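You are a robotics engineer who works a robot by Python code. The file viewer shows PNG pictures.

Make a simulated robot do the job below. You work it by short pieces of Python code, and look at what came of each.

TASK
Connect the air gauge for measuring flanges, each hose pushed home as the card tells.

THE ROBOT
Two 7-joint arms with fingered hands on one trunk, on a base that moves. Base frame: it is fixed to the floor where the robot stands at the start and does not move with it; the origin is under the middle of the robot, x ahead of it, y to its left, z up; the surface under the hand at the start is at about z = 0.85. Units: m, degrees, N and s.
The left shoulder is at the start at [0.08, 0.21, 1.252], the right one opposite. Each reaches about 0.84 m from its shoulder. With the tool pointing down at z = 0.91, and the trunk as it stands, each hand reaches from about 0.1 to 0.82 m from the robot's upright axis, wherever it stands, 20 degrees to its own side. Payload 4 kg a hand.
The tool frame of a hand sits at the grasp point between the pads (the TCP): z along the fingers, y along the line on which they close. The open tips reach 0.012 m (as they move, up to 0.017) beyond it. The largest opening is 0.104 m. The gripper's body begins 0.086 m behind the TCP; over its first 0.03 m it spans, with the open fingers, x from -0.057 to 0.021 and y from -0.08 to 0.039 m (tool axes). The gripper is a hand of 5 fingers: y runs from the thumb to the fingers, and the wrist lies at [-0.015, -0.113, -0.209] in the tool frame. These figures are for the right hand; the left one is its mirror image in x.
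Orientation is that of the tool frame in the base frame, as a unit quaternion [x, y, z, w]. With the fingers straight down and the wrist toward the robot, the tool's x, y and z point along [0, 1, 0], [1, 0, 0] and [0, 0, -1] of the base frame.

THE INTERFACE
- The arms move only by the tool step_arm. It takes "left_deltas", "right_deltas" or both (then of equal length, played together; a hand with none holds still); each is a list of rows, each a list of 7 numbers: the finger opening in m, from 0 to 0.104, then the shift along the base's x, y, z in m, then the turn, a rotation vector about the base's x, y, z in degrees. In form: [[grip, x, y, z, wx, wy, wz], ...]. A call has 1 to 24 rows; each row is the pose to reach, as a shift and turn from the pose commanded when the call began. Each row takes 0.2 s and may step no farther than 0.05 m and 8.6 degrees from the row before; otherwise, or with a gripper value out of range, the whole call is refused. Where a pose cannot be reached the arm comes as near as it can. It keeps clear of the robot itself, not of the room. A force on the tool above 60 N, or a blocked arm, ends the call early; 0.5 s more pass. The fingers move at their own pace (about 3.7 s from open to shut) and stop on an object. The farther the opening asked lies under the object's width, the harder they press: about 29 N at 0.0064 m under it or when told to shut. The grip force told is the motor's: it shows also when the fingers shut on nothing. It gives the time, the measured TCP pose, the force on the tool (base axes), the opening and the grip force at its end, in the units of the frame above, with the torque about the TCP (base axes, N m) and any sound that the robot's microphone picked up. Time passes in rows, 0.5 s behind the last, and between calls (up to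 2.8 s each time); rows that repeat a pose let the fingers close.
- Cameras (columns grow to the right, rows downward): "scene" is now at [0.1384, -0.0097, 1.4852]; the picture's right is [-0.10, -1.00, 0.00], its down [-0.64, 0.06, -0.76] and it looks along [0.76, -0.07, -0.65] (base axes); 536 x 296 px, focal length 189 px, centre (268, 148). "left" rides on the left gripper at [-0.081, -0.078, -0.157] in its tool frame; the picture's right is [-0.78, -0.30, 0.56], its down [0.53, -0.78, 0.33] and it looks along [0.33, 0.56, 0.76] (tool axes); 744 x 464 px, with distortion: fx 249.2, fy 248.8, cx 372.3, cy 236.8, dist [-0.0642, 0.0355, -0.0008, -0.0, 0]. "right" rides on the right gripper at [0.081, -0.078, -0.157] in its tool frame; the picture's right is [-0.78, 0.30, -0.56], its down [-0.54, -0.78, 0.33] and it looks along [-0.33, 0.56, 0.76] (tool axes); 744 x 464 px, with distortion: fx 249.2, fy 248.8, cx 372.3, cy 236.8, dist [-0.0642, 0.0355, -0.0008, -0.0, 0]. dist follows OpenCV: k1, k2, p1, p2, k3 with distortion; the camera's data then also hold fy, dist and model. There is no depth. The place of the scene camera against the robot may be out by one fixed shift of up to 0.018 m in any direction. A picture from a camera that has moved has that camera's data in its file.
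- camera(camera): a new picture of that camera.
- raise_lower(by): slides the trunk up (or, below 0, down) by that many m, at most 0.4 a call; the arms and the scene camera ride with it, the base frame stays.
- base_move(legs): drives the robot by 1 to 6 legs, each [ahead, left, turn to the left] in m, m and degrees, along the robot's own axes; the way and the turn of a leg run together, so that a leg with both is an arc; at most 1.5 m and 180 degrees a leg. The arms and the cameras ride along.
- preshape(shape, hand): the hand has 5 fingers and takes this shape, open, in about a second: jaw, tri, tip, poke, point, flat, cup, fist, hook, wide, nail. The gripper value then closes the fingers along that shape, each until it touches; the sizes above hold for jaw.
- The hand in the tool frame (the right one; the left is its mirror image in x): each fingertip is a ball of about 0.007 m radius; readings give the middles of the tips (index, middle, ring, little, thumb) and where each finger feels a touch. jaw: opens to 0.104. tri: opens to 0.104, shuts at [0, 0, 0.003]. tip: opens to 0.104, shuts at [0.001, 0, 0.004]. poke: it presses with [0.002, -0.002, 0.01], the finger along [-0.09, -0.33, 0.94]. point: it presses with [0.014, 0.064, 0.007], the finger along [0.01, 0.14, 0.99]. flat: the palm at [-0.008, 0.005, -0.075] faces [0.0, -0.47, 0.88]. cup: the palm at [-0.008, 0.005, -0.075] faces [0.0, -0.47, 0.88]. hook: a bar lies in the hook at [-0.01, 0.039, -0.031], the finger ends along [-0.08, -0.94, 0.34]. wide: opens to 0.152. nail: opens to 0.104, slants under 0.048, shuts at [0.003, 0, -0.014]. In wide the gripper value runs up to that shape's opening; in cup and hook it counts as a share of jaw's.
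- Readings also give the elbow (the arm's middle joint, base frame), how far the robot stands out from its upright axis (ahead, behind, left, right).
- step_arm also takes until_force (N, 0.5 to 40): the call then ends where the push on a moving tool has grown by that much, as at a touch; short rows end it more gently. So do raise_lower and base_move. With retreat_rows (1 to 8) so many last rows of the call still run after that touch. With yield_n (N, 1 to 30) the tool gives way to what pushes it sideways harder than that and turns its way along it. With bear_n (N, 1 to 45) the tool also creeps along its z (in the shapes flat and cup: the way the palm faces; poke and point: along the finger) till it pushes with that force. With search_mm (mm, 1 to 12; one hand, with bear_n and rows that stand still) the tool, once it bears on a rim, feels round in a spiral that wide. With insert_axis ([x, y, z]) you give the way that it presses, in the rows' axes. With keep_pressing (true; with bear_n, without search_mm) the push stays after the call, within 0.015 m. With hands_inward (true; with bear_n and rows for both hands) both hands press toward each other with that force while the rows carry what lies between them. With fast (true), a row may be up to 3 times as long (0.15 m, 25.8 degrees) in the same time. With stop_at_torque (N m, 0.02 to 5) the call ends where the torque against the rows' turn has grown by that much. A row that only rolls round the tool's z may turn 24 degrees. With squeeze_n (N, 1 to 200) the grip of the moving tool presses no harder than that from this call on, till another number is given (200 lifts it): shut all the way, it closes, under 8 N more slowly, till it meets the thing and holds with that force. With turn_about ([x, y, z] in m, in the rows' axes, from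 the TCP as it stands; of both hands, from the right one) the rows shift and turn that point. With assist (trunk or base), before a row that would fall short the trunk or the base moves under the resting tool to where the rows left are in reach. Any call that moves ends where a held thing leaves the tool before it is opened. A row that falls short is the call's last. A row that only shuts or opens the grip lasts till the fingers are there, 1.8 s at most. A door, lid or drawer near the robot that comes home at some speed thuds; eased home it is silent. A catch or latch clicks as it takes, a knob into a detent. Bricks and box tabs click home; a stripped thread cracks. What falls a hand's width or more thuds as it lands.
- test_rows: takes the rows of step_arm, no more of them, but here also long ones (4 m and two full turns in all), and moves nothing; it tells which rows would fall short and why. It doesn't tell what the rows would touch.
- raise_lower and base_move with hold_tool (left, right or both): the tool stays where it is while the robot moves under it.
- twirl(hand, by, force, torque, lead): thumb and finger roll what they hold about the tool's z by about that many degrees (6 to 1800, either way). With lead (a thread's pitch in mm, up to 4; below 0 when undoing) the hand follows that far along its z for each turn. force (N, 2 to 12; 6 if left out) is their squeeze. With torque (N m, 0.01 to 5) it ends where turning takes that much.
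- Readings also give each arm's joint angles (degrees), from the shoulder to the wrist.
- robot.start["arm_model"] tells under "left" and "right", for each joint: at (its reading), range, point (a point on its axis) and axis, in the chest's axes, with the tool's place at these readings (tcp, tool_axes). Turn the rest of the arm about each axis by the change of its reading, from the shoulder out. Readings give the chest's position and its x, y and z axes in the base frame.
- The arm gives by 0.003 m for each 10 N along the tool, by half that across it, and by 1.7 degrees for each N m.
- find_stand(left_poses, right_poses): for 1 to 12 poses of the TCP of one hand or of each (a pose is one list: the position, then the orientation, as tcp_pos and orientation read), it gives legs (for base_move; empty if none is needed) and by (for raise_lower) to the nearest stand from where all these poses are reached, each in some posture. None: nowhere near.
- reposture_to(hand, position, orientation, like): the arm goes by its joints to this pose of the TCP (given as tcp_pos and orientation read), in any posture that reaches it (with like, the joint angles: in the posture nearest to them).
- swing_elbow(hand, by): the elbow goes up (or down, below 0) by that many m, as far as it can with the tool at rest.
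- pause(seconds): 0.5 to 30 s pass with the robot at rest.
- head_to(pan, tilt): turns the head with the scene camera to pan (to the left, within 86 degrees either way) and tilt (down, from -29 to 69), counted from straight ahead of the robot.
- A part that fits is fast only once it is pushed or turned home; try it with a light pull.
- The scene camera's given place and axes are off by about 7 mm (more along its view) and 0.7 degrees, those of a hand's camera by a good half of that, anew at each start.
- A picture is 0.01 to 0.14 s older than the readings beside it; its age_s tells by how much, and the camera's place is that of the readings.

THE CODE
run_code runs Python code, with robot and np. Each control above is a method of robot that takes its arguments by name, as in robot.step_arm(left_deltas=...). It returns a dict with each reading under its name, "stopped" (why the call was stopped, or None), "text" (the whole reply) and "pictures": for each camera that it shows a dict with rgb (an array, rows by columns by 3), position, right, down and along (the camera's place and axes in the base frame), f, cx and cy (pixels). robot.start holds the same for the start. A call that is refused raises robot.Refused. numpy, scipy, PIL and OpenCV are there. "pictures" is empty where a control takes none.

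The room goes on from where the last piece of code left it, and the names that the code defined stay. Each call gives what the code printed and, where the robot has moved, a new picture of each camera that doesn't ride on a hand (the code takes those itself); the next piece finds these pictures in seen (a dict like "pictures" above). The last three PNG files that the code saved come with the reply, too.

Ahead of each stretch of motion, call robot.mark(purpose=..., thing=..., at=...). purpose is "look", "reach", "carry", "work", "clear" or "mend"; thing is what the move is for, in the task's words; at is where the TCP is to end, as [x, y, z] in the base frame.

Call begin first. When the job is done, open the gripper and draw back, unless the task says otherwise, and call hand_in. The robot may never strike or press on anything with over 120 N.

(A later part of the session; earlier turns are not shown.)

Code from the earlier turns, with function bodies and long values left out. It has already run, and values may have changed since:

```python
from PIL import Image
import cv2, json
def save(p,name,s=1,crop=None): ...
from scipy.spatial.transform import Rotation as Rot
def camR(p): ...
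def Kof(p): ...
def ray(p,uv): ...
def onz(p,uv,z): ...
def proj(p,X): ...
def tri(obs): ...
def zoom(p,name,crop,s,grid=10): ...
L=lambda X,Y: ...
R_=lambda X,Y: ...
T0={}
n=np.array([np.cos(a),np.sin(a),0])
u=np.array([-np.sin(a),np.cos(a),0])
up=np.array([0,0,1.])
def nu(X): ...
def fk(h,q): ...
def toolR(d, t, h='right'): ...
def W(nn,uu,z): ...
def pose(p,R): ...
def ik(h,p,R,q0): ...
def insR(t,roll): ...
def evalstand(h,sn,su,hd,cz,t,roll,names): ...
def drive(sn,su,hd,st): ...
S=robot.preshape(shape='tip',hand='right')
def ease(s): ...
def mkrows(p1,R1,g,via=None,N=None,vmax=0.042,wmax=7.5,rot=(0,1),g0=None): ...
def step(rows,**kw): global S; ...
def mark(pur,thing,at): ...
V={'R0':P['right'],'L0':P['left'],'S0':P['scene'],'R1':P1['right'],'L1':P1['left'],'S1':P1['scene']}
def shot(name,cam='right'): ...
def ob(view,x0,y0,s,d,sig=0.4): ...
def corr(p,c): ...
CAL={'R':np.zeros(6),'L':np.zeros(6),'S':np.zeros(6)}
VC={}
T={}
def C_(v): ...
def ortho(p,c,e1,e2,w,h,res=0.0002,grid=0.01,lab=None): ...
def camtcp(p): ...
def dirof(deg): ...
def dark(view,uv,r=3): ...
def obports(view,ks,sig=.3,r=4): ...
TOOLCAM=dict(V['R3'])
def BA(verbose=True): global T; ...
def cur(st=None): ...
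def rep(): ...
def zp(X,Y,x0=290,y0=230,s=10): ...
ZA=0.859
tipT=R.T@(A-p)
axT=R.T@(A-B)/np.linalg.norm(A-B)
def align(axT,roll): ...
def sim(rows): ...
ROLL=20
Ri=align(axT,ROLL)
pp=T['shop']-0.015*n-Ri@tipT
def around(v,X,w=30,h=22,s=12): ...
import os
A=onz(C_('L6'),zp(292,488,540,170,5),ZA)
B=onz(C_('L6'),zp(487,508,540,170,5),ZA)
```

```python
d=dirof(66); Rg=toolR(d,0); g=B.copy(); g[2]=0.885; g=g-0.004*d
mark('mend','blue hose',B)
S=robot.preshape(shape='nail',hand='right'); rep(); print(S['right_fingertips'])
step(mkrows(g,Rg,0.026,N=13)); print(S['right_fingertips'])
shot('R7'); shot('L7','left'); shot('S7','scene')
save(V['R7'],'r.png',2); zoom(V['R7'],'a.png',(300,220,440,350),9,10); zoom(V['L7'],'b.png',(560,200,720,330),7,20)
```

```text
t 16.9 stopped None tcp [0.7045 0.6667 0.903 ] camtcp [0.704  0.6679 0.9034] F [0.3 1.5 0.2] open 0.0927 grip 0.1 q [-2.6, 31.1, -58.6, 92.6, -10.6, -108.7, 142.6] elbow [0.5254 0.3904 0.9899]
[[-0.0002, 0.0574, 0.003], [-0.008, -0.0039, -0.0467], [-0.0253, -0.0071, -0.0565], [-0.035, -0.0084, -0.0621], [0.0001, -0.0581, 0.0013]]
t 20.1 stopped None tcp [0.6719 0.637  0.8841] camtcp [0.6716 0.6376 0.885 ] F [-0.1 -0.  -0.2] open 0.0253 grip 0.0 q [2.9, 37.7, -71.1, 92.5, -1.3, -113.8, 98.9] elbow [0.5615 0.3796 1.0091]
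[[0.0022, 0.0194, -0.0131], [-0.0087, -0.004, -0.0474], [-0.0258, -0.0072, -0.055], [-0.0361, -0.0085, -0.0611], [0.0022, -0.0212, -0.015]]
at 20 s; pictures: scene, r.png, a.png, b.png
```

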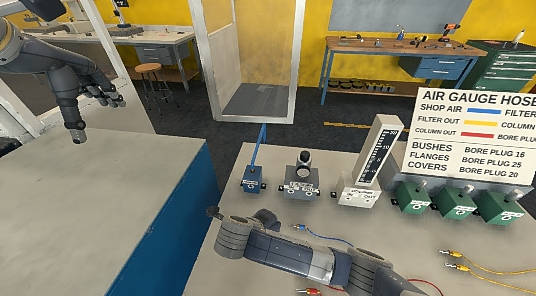

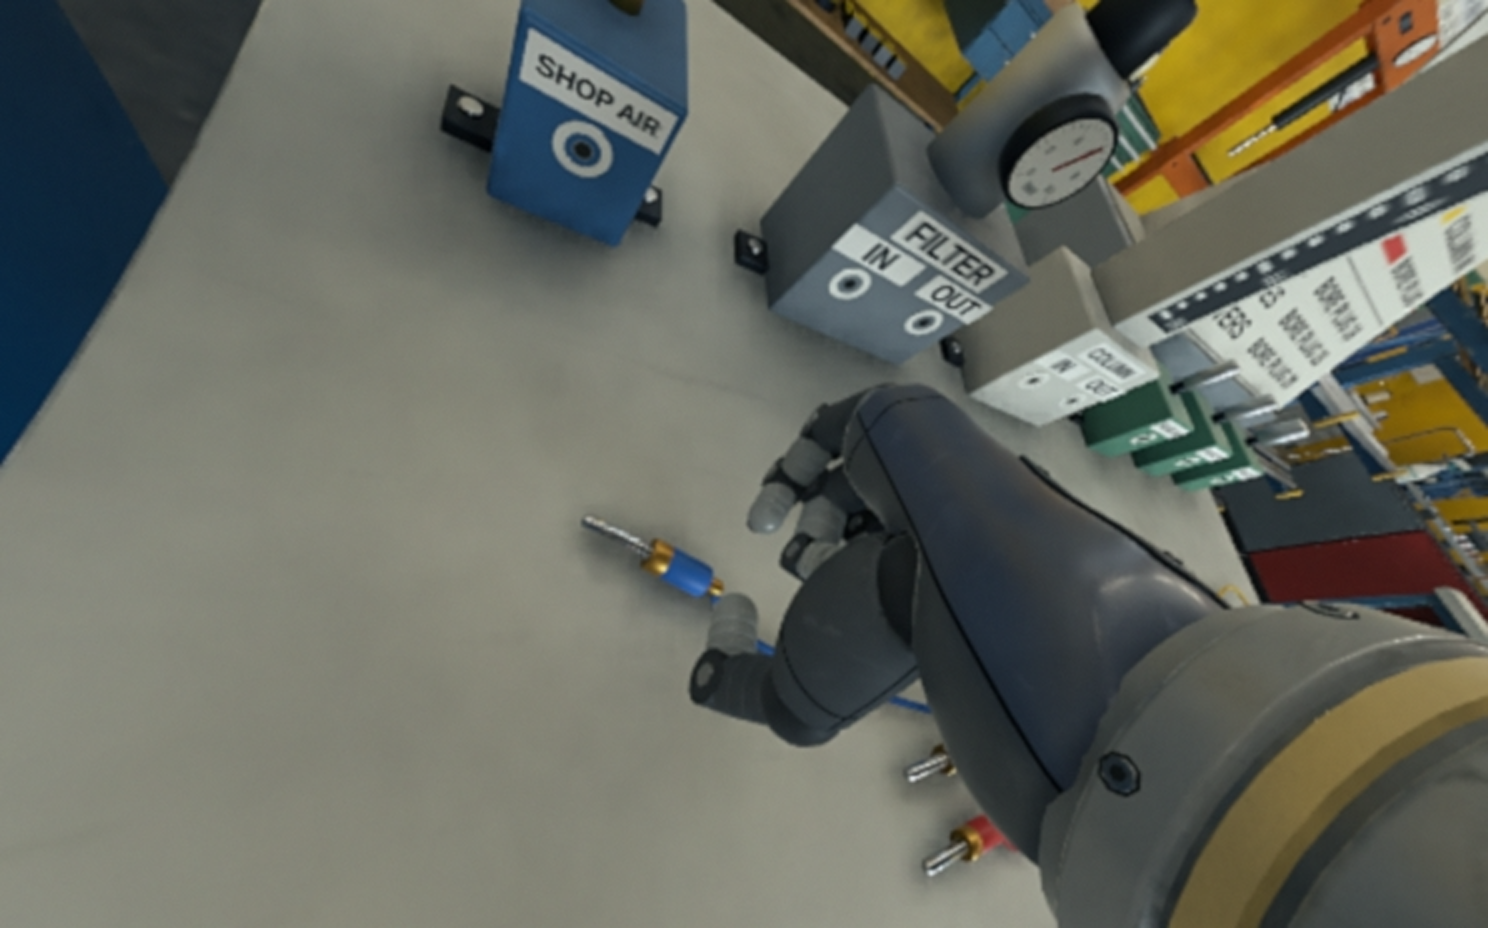

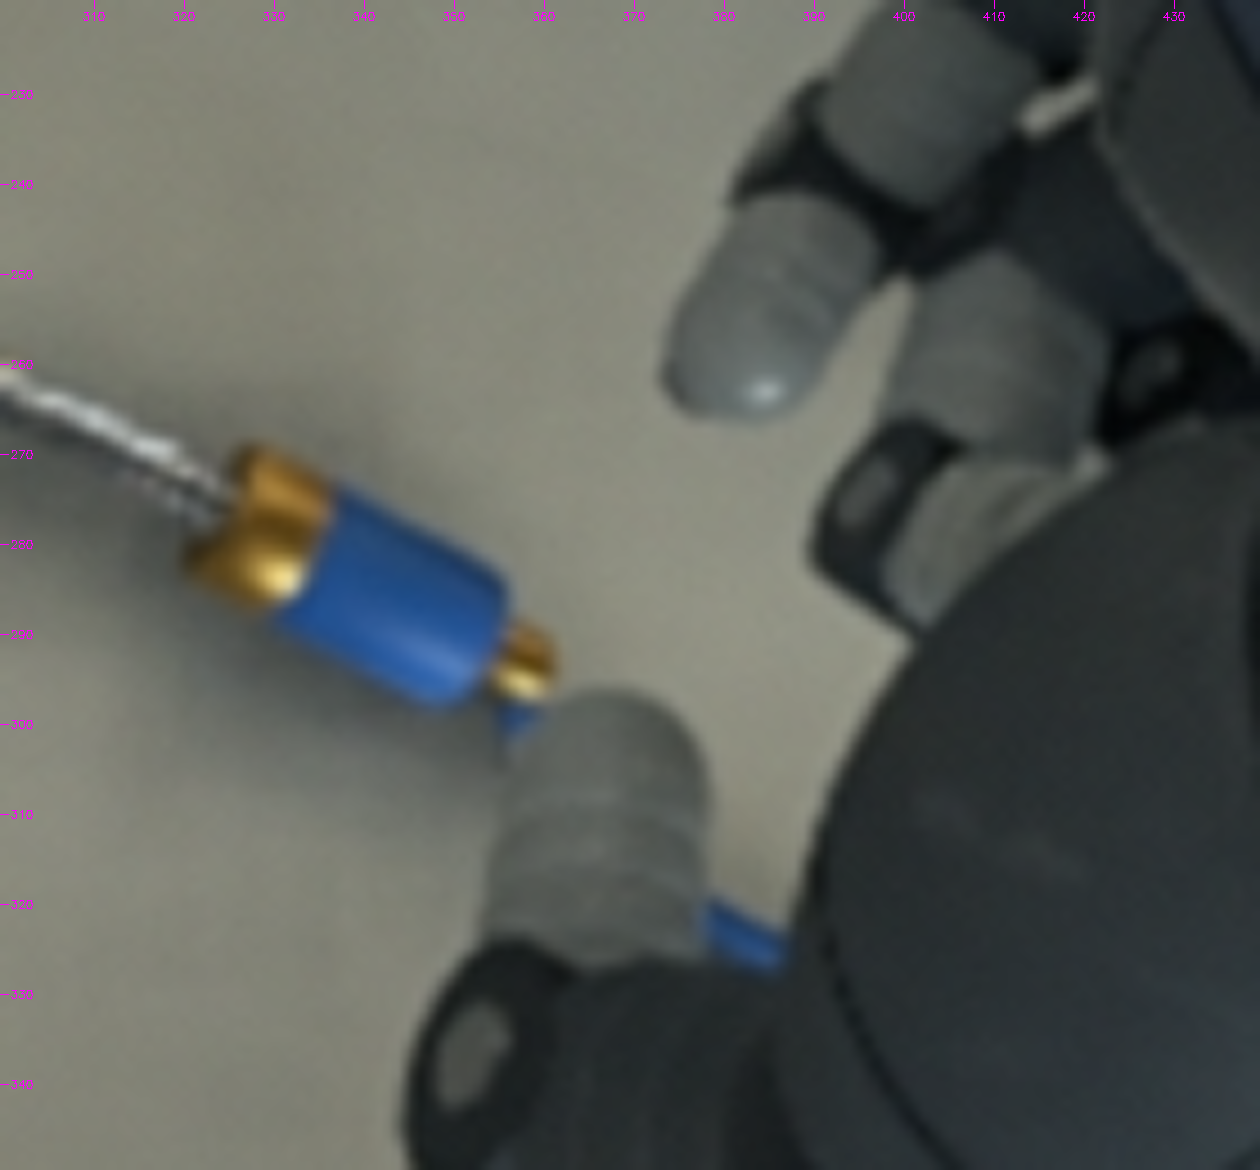

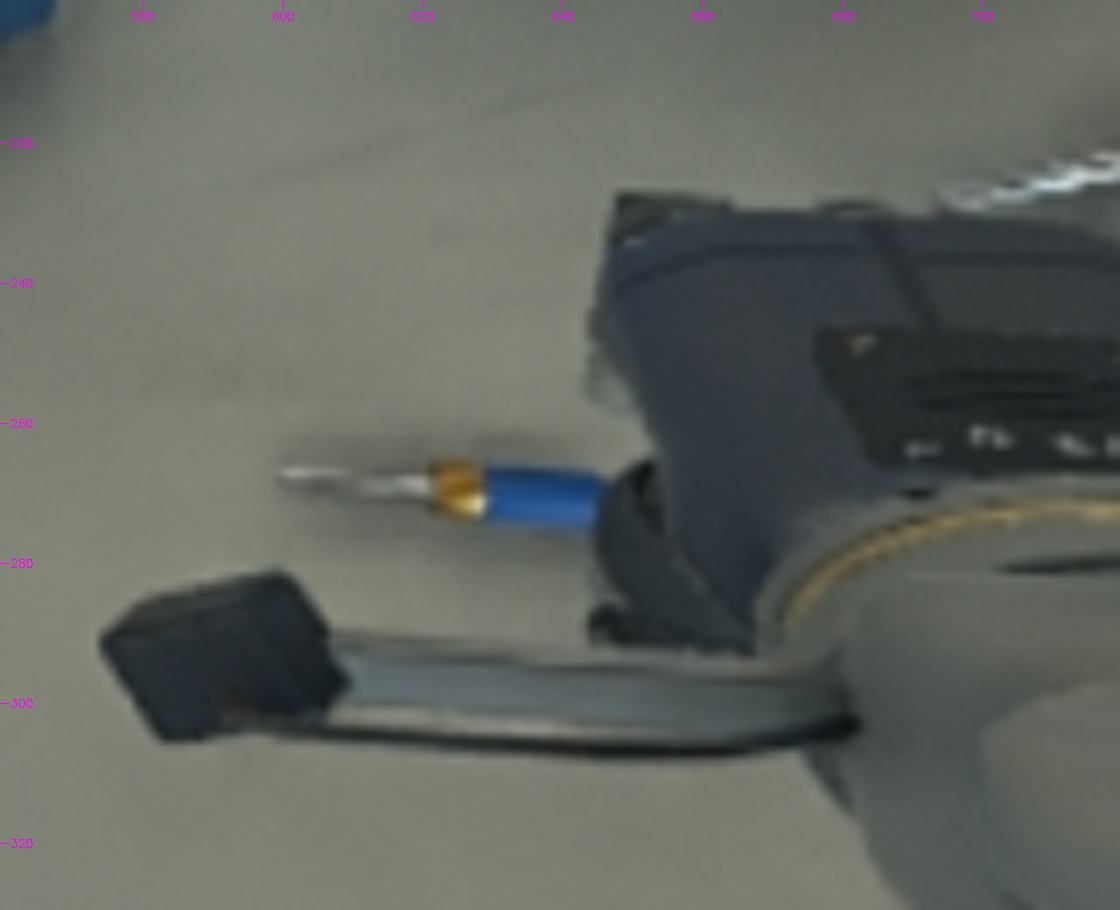

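```python
obports('R7',['shop'],r=6); obports('R7',['fin','fout'],r=3.5); obports('R7',['cin','cout'],r=2.5)
ob('R7',0,0,2,{'boltFL':(755,246)},.6)
BA(['shop','fin','fout','cin','cout','b2','b2t'])
d=dirof(66)
Image.fromarray(np.hstack([ortho(VC['R7'],B,-d,np.cross(d,up),.065,.055),ortho(C_('L7'),B,-d,np.cross(d,up),.065,.055)])).save('b.png')
tc=corr(TOOLCAM,CAL['R']); print(proj(tc,V['R7']['tips'][[0,4]]))
```

```text
R7 shop [290.9  74.7] [-4.5  0.5]
R7 fin [424.4 141.6] [-2.4 -1.3]
R7 fout [461.3 161. ] [-2.  -1.6]
R7 cin [516.3 189.9] [-0.8 -2.2]
R7 cout [535.8 200. ] [-0.2 -2.6]
R [ 4.2 -0.4  3.8] [ 0.   -0.48  0.01] +- [0.5 0.5 1.2] [0.09 0.1  0.1 ]
L [ 1.8 -0.4 -0.4] [-0.46  0.44  0.09] +- [2.1 2.2 1.7] [0.17 0.16 0.15]
rms 0.75
b2 [0.6878 0.5053 0.8589] [0.8 0.6 1.8] {'L0': [0.0, -0.5], 'R0': [0.2, 0.3], 'R1': [-0.4, 0.3], 'R3': [-0.3, -0.3]}
b2t [0.687  0.5531 0.8564] [0.7 0.6 1.6] {'L0': [-0.9, 0.7], 'R0': [-0.3, -0.6], 'R2': [-0.0, 0.3], 'R1': [0.5, -0.9], 'L1': [0.4, 0.3], 'R3': [-0.1, 0.5]}
cin [0.8434 0.3445 0.8918] [0.8 0.7 1.3] {'L0': [0.1, 0.2], 'R0': [-0.1, 0.2], 'R1': [-0.1, -0.1], 'R2': [-0.1, -0.1], 'R3': [0.1, -0.1], 'R6': [-0.0, -0.1], 'R5': [0.0, 0.0], 'R7': [-0.1, 0.1]}
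cout [0.8434 0.2768 0.8918] [0.9 0.9 1.4] {'L0': [-0.1, -0.1], 'R0': [0.2, 0.2], 'R2': [-0.1, -0.1], 'R3': [-0.1, -0.0], 'R6': [0.3, -0.2], 'R5': [0.1, -0.0], 'R7': [-0.4, 0.3]}
fin [0.8425 0.5545 0.8922] [0.5 0.5 1.1] {'L0': [0.3, 0.3], 'R0': [-0.2, 0.3], 'R1': [0.2, 0.2], 'L1': [0.2, 0.5], 'R2': [-0.0, -0.0], 'R3': [0.1, -0.0], 'R6': [-0.2, 0.0], 'R5': [-0.1, -0.1], 'R7': [0.1, 0.0]}
fout [0.8424 0.4867 0.8923] [0.6 0.5 1.2] {'L0': [0.2, 0.0], 'R0': [-0.2, 0.1], 'R1': [0.5, 0.4], 'L1': [-0.6, -0.2], 'R2': [-0.0, 0.1], 'R3': [0.1, -0.2], 'R6': [-0.1, 0.2], 'R5': [-0.1, -0.0], 'R7': [0.2, 0.0]}
shop [0.8418 0.7104 0.8924] [0.6 0.5 1.1] {'L0': [0.2, 0.2], 'R0': [-0.7, -0.1], 'R1': [0.4, -0.5], 'L1': [0.5, 0.0], 'R2': [-0.1, 0.2], 'R3': [0.0, 0.1], 'R6': [-0.0, -0.1], 'R5': [-0.1, 0.3], 'R7': [0.2, -0.3]}
[[381.85044882 256.46391469]
 [366.21201779 306.39540885]]
at 20 s; pictures: b.png
```

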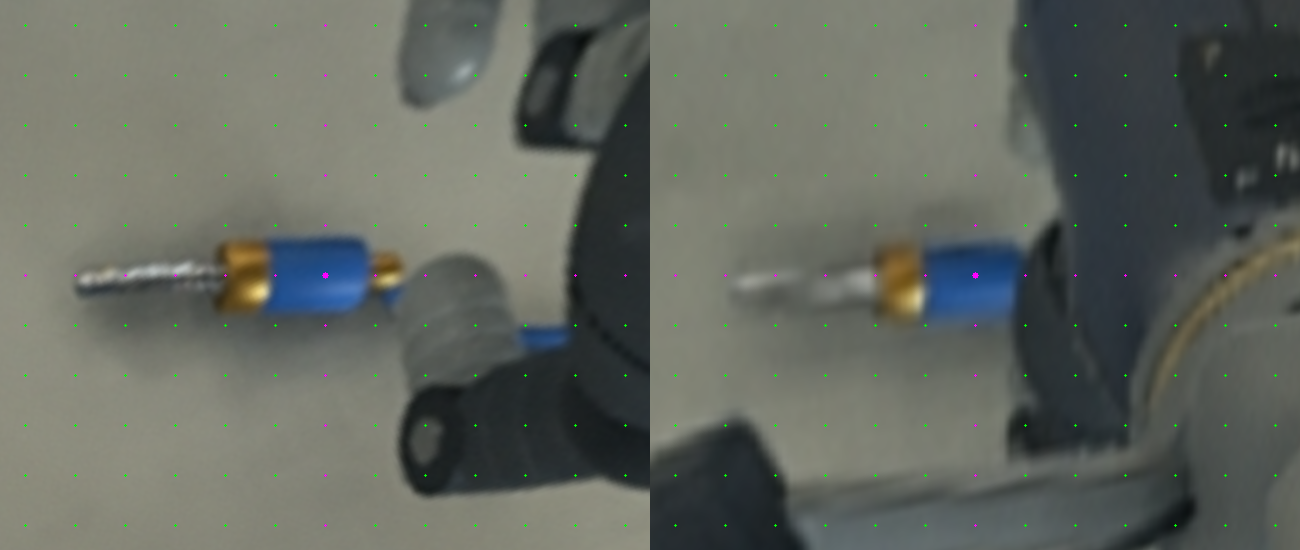

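```python
ims=[ortho(VC[v],T[k],-u,up,.04,.06,lab=v+k) for v,k in [('R7','shop'),('R5','shop'),('R5','fin'),('R5','cin')]]
Image.fromarray(np.hstack(ims)).save('a.png')
for v in VC:
    a_=C_(v); b_=VC[v]
    print(v,((b_['position']-a_['position'])*1e3).round(1),Rot.from_matrix(camR(b_)@camR(a_).T).as_rotvec(degrees=True).round(2))
for v in ['L1','L2','L6','L7']: print(V[v]['position'],V[v]['along'])
for v in ['S1','S2','S6','S7']: print(V[v]['position'],V[v]['along'])
```

```text
L0 [ 0.1 -0.  -0. ] [ 0.    0.01 -0.  ]
L1 [-0.1 -0.   0. ] [-0.01  0.02  0.  ]
R0 [-0.1 -0.   0. ] [ 0.03 -0.01  0.08]
R1 [-0.1  0.   0. ] [ 0.03  0.03 -0.07]
R2 [ 0.4  0.1 -0.7] [-0.    0.04  0.04]
R3 [ 0.  -0.3  0.2] [-0.05 -0.03 -0.  ]
R5 [-0.2  0.1 -0.1] [-0.08  0.07  0.05]
R6 [0.1 0.3 0.2] [-0.07  0.02  0.01]
R7 [-0.  -0.3  0.3] [ 0.17 -0.33 -0.41]
[0.8244 0.572  1.4638] [ 0.5824  0.2803 -0.763 ]
[0.8245 0.5717 1.4637] [ 0.5823  0.2804 -0.7631]
[0.8239 0.5721 1.4639] [ 0.5828  0.2803 -0.7627]
[0.8233 0.5741 1.4638] [ 0.5818  0.28   -0.7637]
[0.5589 0.4095 1.4852] [ 0.748  -0.1453 -0.6476]
[0.5581 0.4092 1.4849] [ 0.7483 -0.1452 -0.6472]
[0.5583 0.4099 1.4856] [ 0.7482 -0.1454 -0.6473]
[0.5588 0.4105 1.4857] [ 0.748  -0.1457 -0.6475]
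at 20 s; pictures: a.png
```

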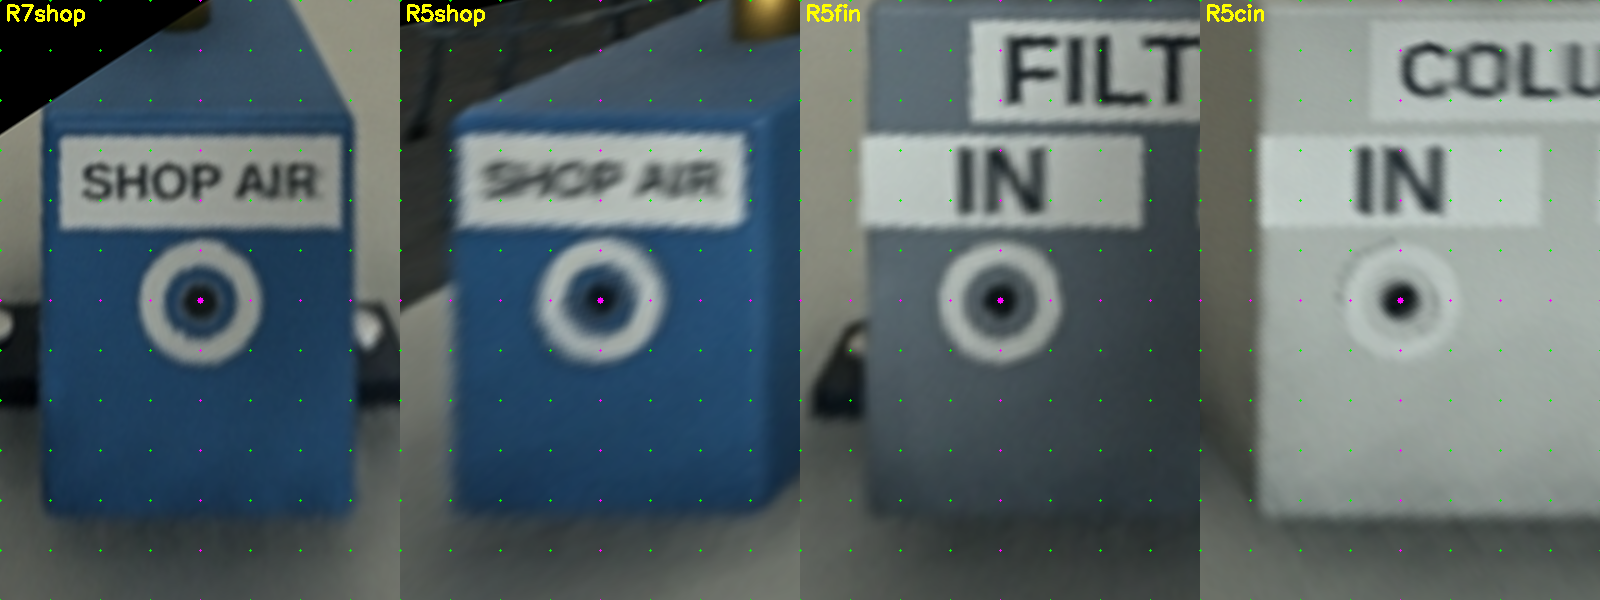

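```python
shot('R7b'); print(V['R7b']['position'],V['R7']['position'],V['R7b']['along'],V['R7']['along'],V['R7b']['right'],V['R7']['right'])
for k,r in [('shop',6),('fin',3.5),('fout',3.5)]: print(dark('R7b',proj(VC['R7'],T[k])[0],r).round(2),dark('R7',proj(VC['R7'],T[k])[0],r).round(2))
p,R=camtcp(V['R7b']); print('cam vs target',Rot.from_matrix(R@Rg.T).as_rotvec(degrees=True).round(2),'reading vs target',Rot.from_matrix(cur(S)[1]@Rg.T).as_rotvec(degrees=True).round(2))
def fkw(st):
    p,R,_=fk('right',st['right_joint angles']); Rb=np.array(st['chest axes']).T; return Rb@p+st['chest position'],Rb@R
pf,Rf=fkw(S); print(nu(pf),Rot.from_matrix(Rf@Rg.T).as_rotvec(degrees=True).round(2))
```

```text
[0.8464 0.4888 1.0413] [0.8464 0.4888 1.0413] [ 0.17   -0.6302 -0.7576] [ 0.17   -0.6302 -0.7576] [-0.3164 -0.763   0.5637] [-0.3164 -0.763   0.5637]
[290.91  74.74] [290.92  74.73]
[424.41 141.58] [424.41 141.58]
[461.28 160.99] [461.29 161.  ]
cam vs target [-0.37  0.28  0.17] reading vs target [-0.2   0.17  0.01]
[0.6712 0.6381 0.8862] [-0.32  0.04  0.18]
at 20 s; pictures: none, as the robot has not moved
```

```python
ZA=0.8575
def plugpose(v,tip,tail,z=None):
    z=z or ZA
    A=onz(C_(v),tip,z); B=onz(C_(v),tail,z); d=(A-B)/np.linalg.norm(A-B)
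    c=(A+B)/2-0.0142*d
    print('plug len',np.linalg.norm(A-B).round(4),'sleeve',nu(c),'dir',np.degrees(np.arctan2(d@u,d@n)).round(1)); return c,d
d=dirof(66); e2=np.cross(d,up)
tipuv=proj(VC['R7'],B+d*(325-76)*.0002-e2*(283-275)*.0002)[0]; tailuv=proj(VC['R7'],B+d*(325-398)*.0002-e2*(272-275)*.0002)[0]
c,d=plugpose('R7',tipuv,tailuv)
TILT=8; PINCH=np.array([0.0025,-0.001,-0.014])
Rg=toolR(d,TILT); g=c-0.002*d; g[2]=0.863; g=g-Rg@PINCH
mark('mend','blue hose',g)
step(mkrows(g,Rg,0.026,N=4))
step([[0.026,0,0,0,0,0,0]]*3,bear_n=3); print(S['right_fingertips'])
shot('R8'); zoom(V['R8'],'a.png',(300,220,440,350),9,10)
```

```text
plug len 0.0651 sleeve [0.6748 0.6439 0.8575] dir 68.5
t 21.2 stopped None tcp [0.6758 0.6389 0.8507] camtcp [0.6748 0.6396 0.849 ] F [-0.1  1.  -0.1] open 0.0253 grip 0.0 q [14.2, 30.0, -79.9, 94.9, -8.6, -99.9, 101.6] elbow [0.5288 0.3418 0.9919]
t 22.1 stopped None tcp [0.6759 0.639  0.8463] camtcp [0.6762 0.6396 0.8456] F [-0.7  1.  -0.3] open 0.0253 grip 0.0 q [14.4, 29.7, -80.1, 94.2, -8.9, -99.3, 101.7] elbow [0.5284 0.3467 0.9919]
    left_mean force : [-0.3, -0.04, 0.19]
    right_mean force : [-0.01, 0.12, -0.2]
[[0.0022, 0.0194, -0.0131], [-0.0087, -0.004, -0.0474], [-0.0258, -0.0072, -0.055], [-0.0361, -0.0085, -0.0611], [0.0022, -0.0212, -0.015]]
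at 22 s; pictures: scene, a.png
```

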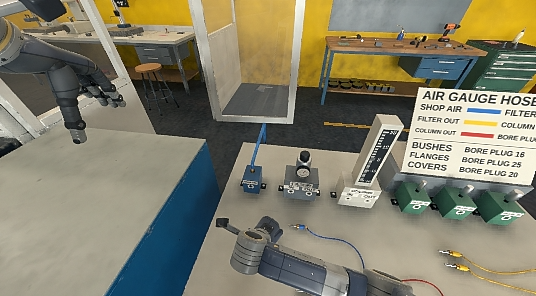

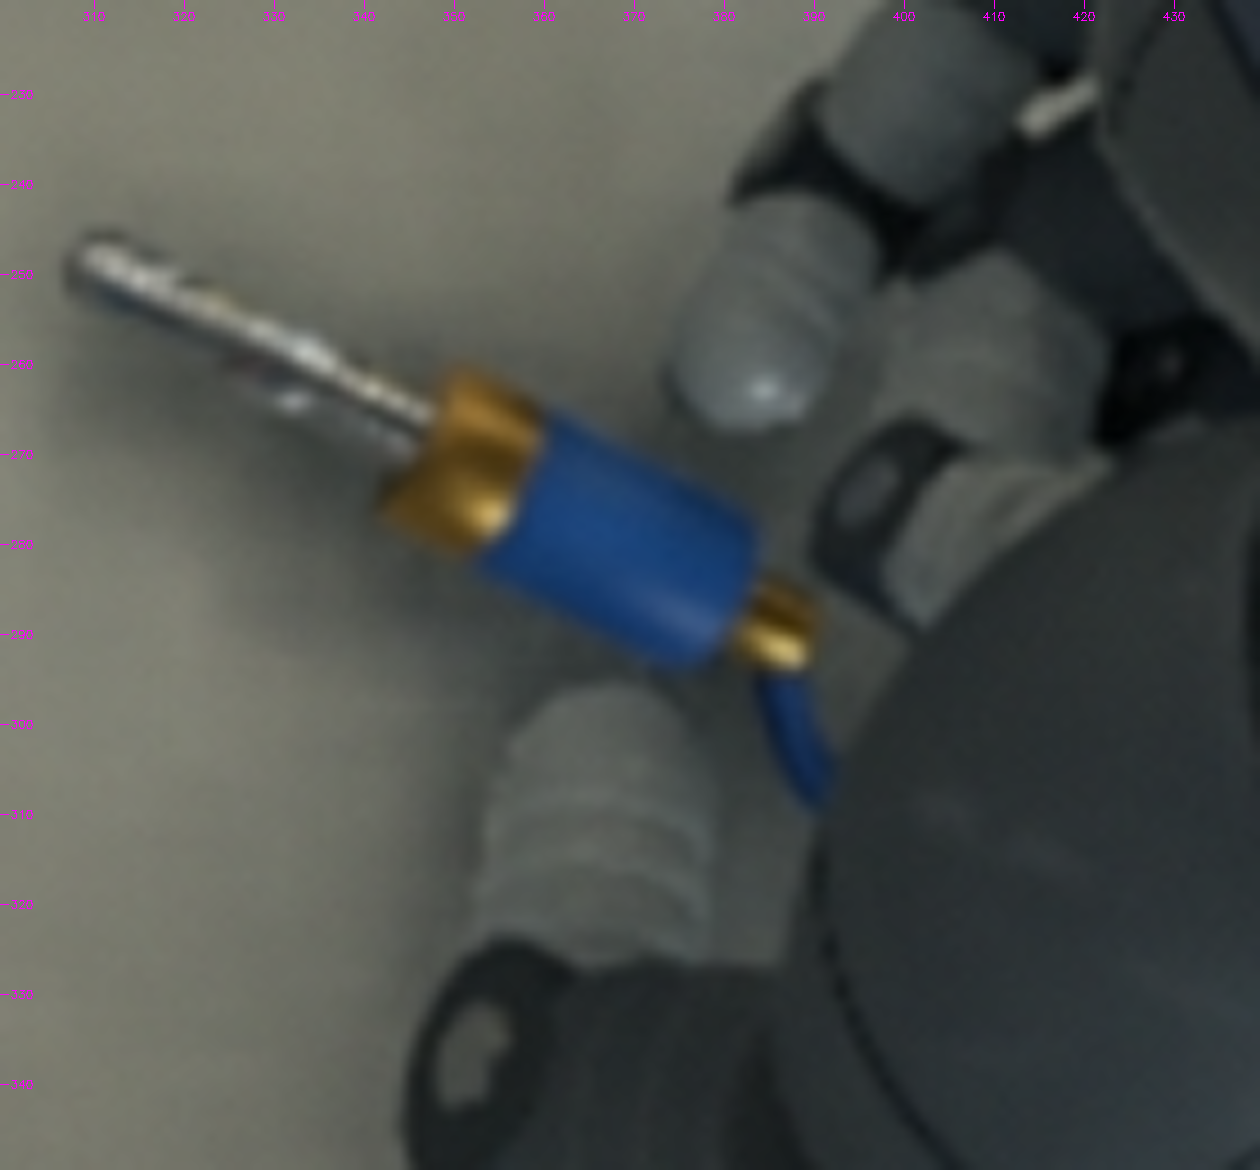

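```python
step([[0.026,0,0,0,0,0,0]]*6,bear_n=3); print(S['right_fingertips'])
if S['right_force'][2]>1.5:
    step([[0.0,0,0,0,0,0,0]]*2,bear_n=3,squeeze_n=5); print(S['right_fingertips'])
shot('R9'); zoom(V['R9'],'a.png',(300,220,440,350),9,10)
```

```text
t 23.6 stopped None tcp [0.6754 0.6392 0.8428] camtcp [0.674  0.6391 0.8422] F [-0.1 -0.6  3. ] open 0.0257 grip 0.0 q [14.4, 29.4, -80.3, 93.8, -9.2, -98.6, 101.9] elbow [0.5249 0.3443 0.9889]
    left_mean force : [0.06, 0.08, 0.02]
    right_mean force : [0.16, 0.09, 1.37]
    right_touch : [[0.0013, 0.02, -0.0069], None, None, None, [-0.003, -0.0229, -0.008]]
[[0.002, 0.0196, -0.014], [-0.0087, -0.004, -0.0474], [-0.0258, -0.0072, -0.055], [-0.0361, -0.0085, -0.0611], [0.0022, -0.0212, -0.015]]
t 25.3 stopped None tcp [0.6751 0.6394 0.8428] camtcp [0.6737 0.6392 0.8421] F [-0.7  0.1  2.5] open 0.0088 grip 5.0 q [14.3, 29.4, -80.2, 93.7, -9.2, -98.7, 102.0] elbow [0.5249 0.3443 0.9889]
    left_mean force : [0.0, 0.25, -0.28]
    right_mean force : [-0.35, -0.42, 2.86]
    right_touch : [[0.0033, 0.0076, -0.0123], None, None, None, [0.0025, -0.0076, -0.0126]]
[[0.0042, 0.0108, -0.0131], [-0.0076, -0.003, -0.0528], [-0.0252, -0.0065, -0.0613], [-0.0361, -0.0083, -0.0675], [0.0027, -0.014, -0.0151]]
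at 25 s; pictures: scene, a.png
```

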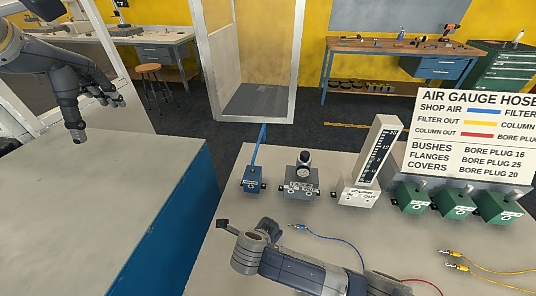

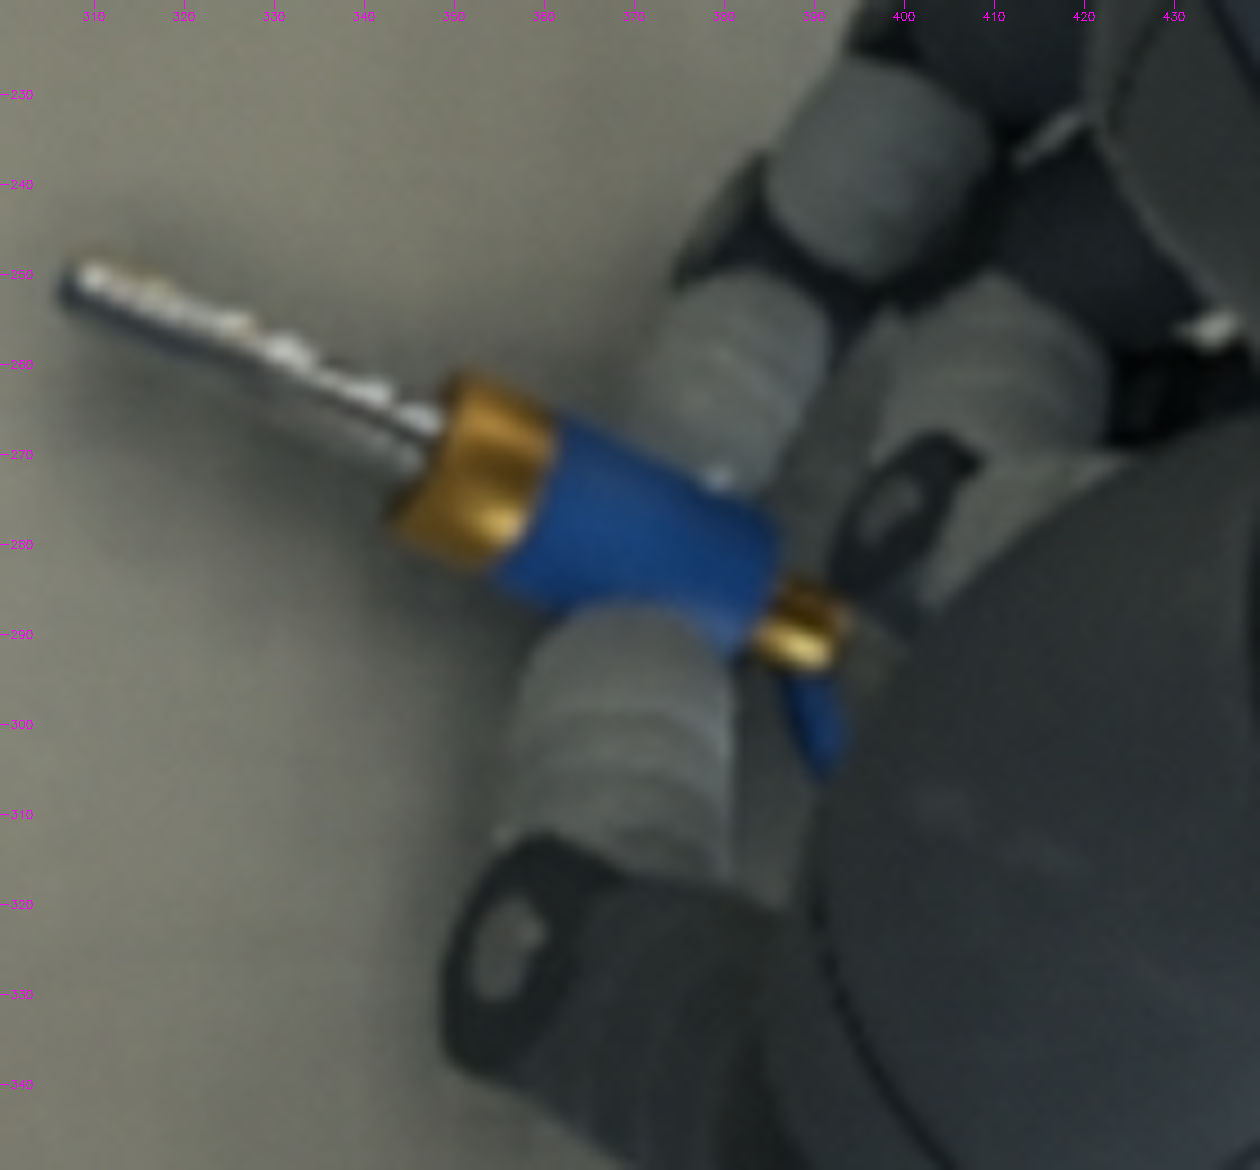

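```python
mark('carry','blue hose',T['shop']-0.07*n)
step([[0.0,0,0,z,0,0,0] for z in (0.006,0.014,0.02)]); print(S['right_fingertips'])
shot('R10'); shot('L10','left'); zoom(V['R10'],'a.png',(300,220,440,350),9,10); zoom(V['L10'],'b.png',(580,230,700,310),9,10)
```

```text
t 26.4 stopped None tcp [0.6758 0.6388 0.8629] camtcp [0.675  0.6386 0.8621] F [ 1.1  0.5 -0.2] open 0.0084 grip 5.3 q [13.2, 30.7, -78.3, 96.4, -8.1, -102.0, 100.5] elbow [0.5339 0.3481 0.9938]
    right_touch : [[0.0037, 0.0066, -0.0143], None, None, None, [0.0029, -0.008, -0.0142]]
[[0.003, 0.0112, -0.0139], [-0.0078, -0.0028, -0.0577], [-0.0246, -0.0065, -0.0643], [-0.0369, -0.0056, -0.0688], [0.0027, -0.014, -0.0151]]
at 26 s; pictures: scene, a.png, b.png
```

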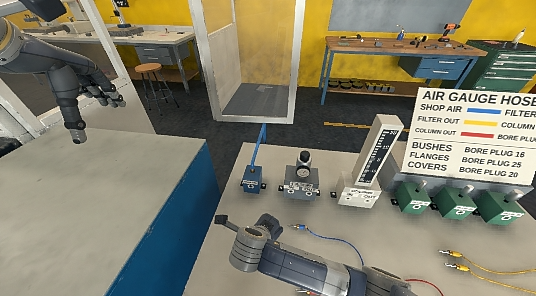

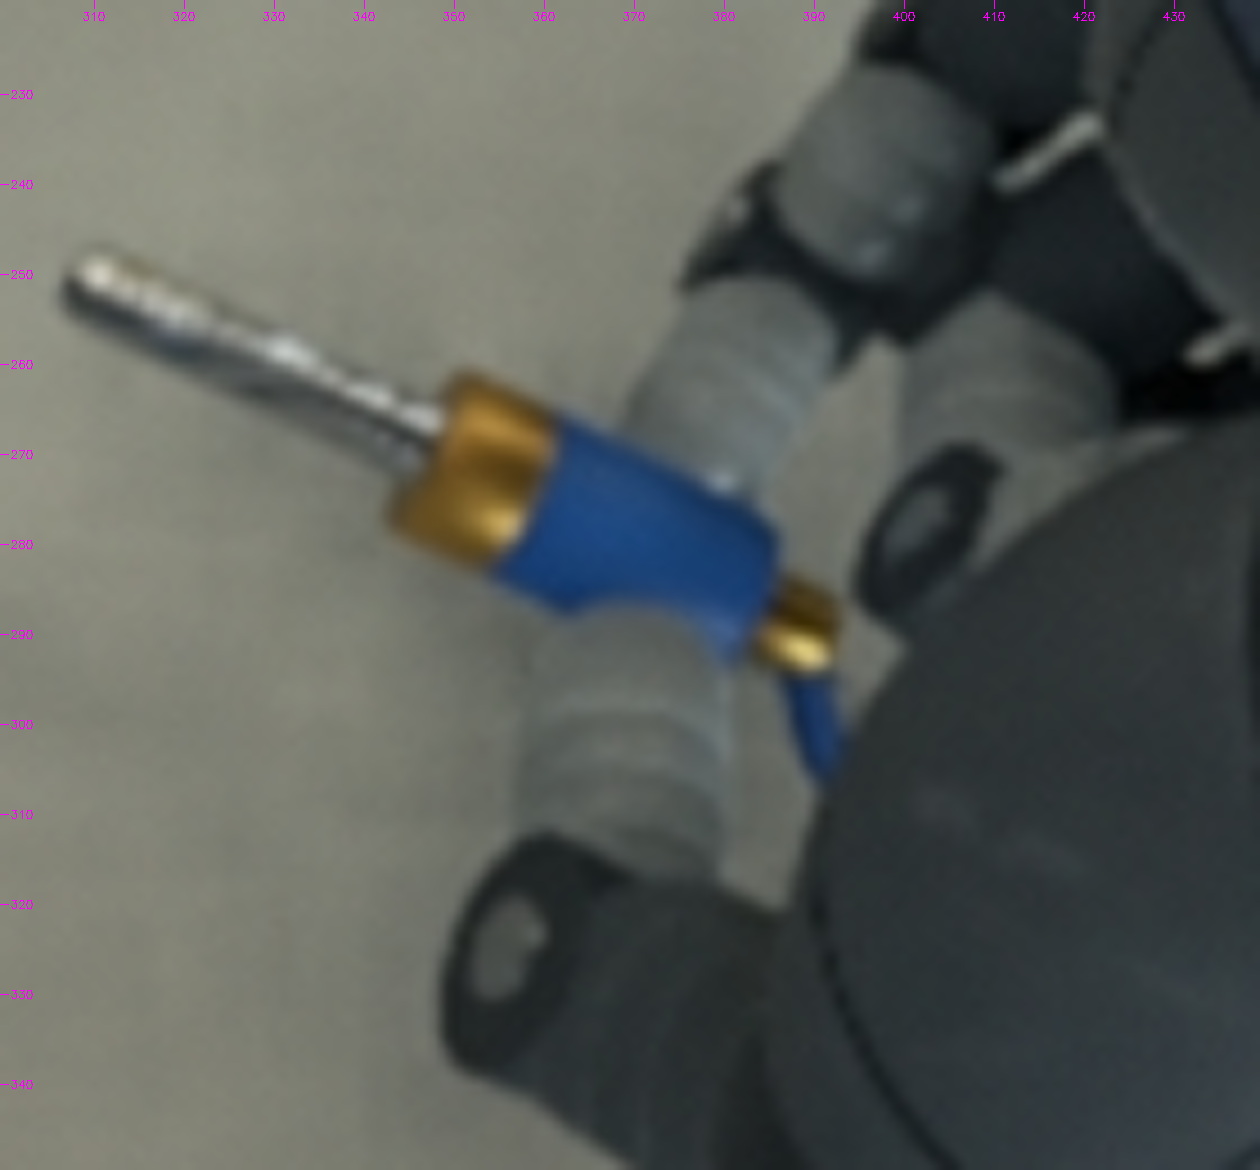

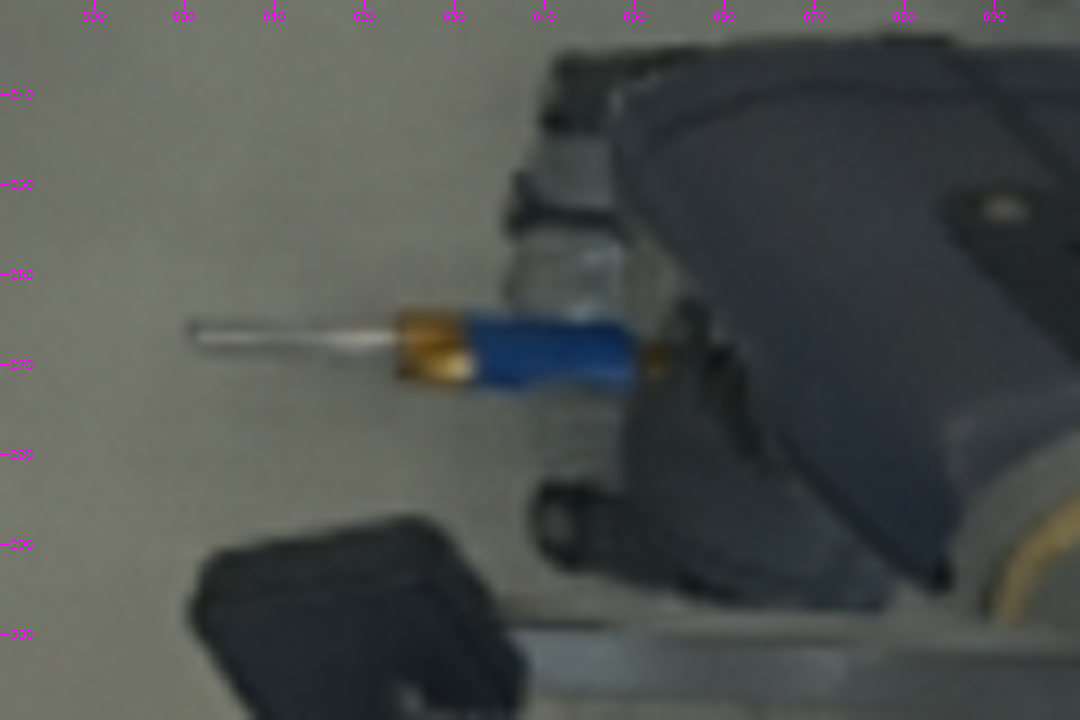

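```python
X,e=tri([(VC['R2'],np.array([258,35.])),(VC['R1'],zp(481,105,160,180,5))]); print('pipe bend',nu(X),e)
Z9=lambda X,Y: zp(X,Y,300,220,9)
def inhand(v,tip,tail):
    p,R=camtcp(V[v]); z=(p+R@np.array([.003,0,-.0146]))[2]
    A=onz(C_(v),tip,z);B=onz(C_(v),tail,z)
    tT=R.T@(A-p); aT=R.T@(A-B)/np.linalg.norm(A-B); print('z',round(z,4),'len',np.linalg.norm(A-B).round(4),'tip',tT.round(4),'axis',aT.round(3),'tail',(R.T@(B-p)).round(4)); return tT,aT
tipT,axT=inhand('R9',Z9(66,272),Z9(818,637))
for roll in (15,25):
    Ri=align(axT,roll); port=T['shop'].copy(); port[2]=.893; pp=port-0.035*n-Ri@tipT
    rows=mkrows(pp,Ri,0.0,via=[W(.70,.69,.885)],vmax=.02,wmax=7.5)
    r2=rows+[[0.0,*(np.array(rows[-1][1:4])+0.066*n),*rows[-1][4:]]]
    print(roll,len(rows),nu(pp),robot.test_rows(right_deltas=r2)['text']); sim(r2)
```

```text
pipe bend [0.8824 0.7047 0.9786] [array([-3.5,  0.4]), array([1.9, 0.3])]
z 0.857 len 0.0643 tip [ 0.0525 -0.0046 -0.0073] axis [ 0.989 -0.028  0.146] tail [-0.0111 -0.0028 -0.0167]
15 12 [0.7558 0.7112 0.8778] every row is in reach
right fingertips at the last pose, as now bent (base frame): [[1.01, 0.381, 0.888], [0.995, 0.39, 0.932], [0.979, 0.398, 0.937], [0.967, 0.402, 0.94], [1.019, 0.403, 0.896]]
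[-41.  72.  69.  20. -86. -89. 133.] 0.1 0.0
25 13 [0.7558 0.7138 0.8782] every row is in reach
right fingertips at the last pose, as now bent (base frame): [[1.01, 0.382, 0.886], [0.993, 0.384, 0.929], [0.977, 0.391, 0.935], [0.965, 0.394, 0.938], [1.018, 0.403, 0.897]]
[-47.  69.  73.  37. -78. -83. 123.] 0.0 0.0
at 26 s; pictures: scene
```

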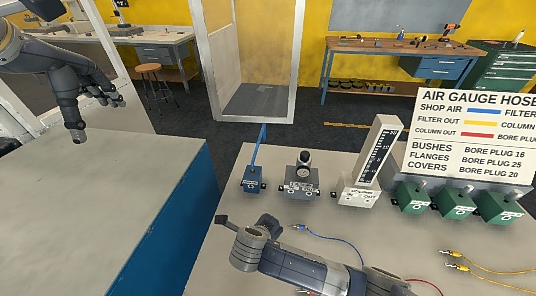

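```python
mark('carry','blue hose',pp)
step(rows); print(S['right_fingertips'])
shot('R11'); shot('L11','left'); shot('S11','scene')
save(V['R11'],'r.png',2); zoom(V['R11'],'a.png',(230,190,410,330),8,10)
def around(v,X,w=30,h=22,s=12,marks=[]):
    x,y=proj(C_(v),X)[0].round().astype(int); x0,y0=x-w,y-h
    im=cv2.resize(np.ascontiguousarray(V[v]['rgb'][y0:y+h,x0:x+w]),None,fx=s,fy=s,interpolation=cv2.INTER_CUBIC); print(v,'crop',x0,y0,s)
    for M in marks:
        q=(proj(C_(v),M)[0]-[x0,y0]+.5)*s; cv2.circle(im,tuple(q.round().astype(int)),2,(255,0,255),-1)
    return im
p,R=cur(); print('tip',nu(p+R@tipT),'axis',nu(R@axT))
Image.fromarray(np.hstack([around(v,port-.04*n,marks=[port,p+R@tipT]) for v in ['L11','S11']])).save('b.png')
```

```text
t 30.1 stopped None tcp [0.7577 0.7146 0.8785] camtcp [0.7566 0.713  0.8778] F [ 0.6  0.2 -0.2] open 0.0084 grip 5.2 q [-18.3, 49.8, -32.6, 55.8, 13.0, -107.2, 152.5] elbow [0.5711 0.4735 1.0455]
    right_touch : [[0.0028, 0.0059, -0.0141], None, None, None, [0.0031, -0.008, -0.0139]]
[[0.003, 0.0112, -0.0139], [-0.0078, -0.0028, -0.0577], [-0.0246, -0.0065, -0.0643], [-0.0369, -0.0056, -0.0688], [0.0021, -0.0142, -0.0153]]
tip [0.8075 0.7096 0.8925] axis [ 1.     -0.0021 -0.0022]
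L11 crop 530 193 12
S11 crop 219 172 12
at 32 s; pictures: scene, r.png, a.png, b.png
```

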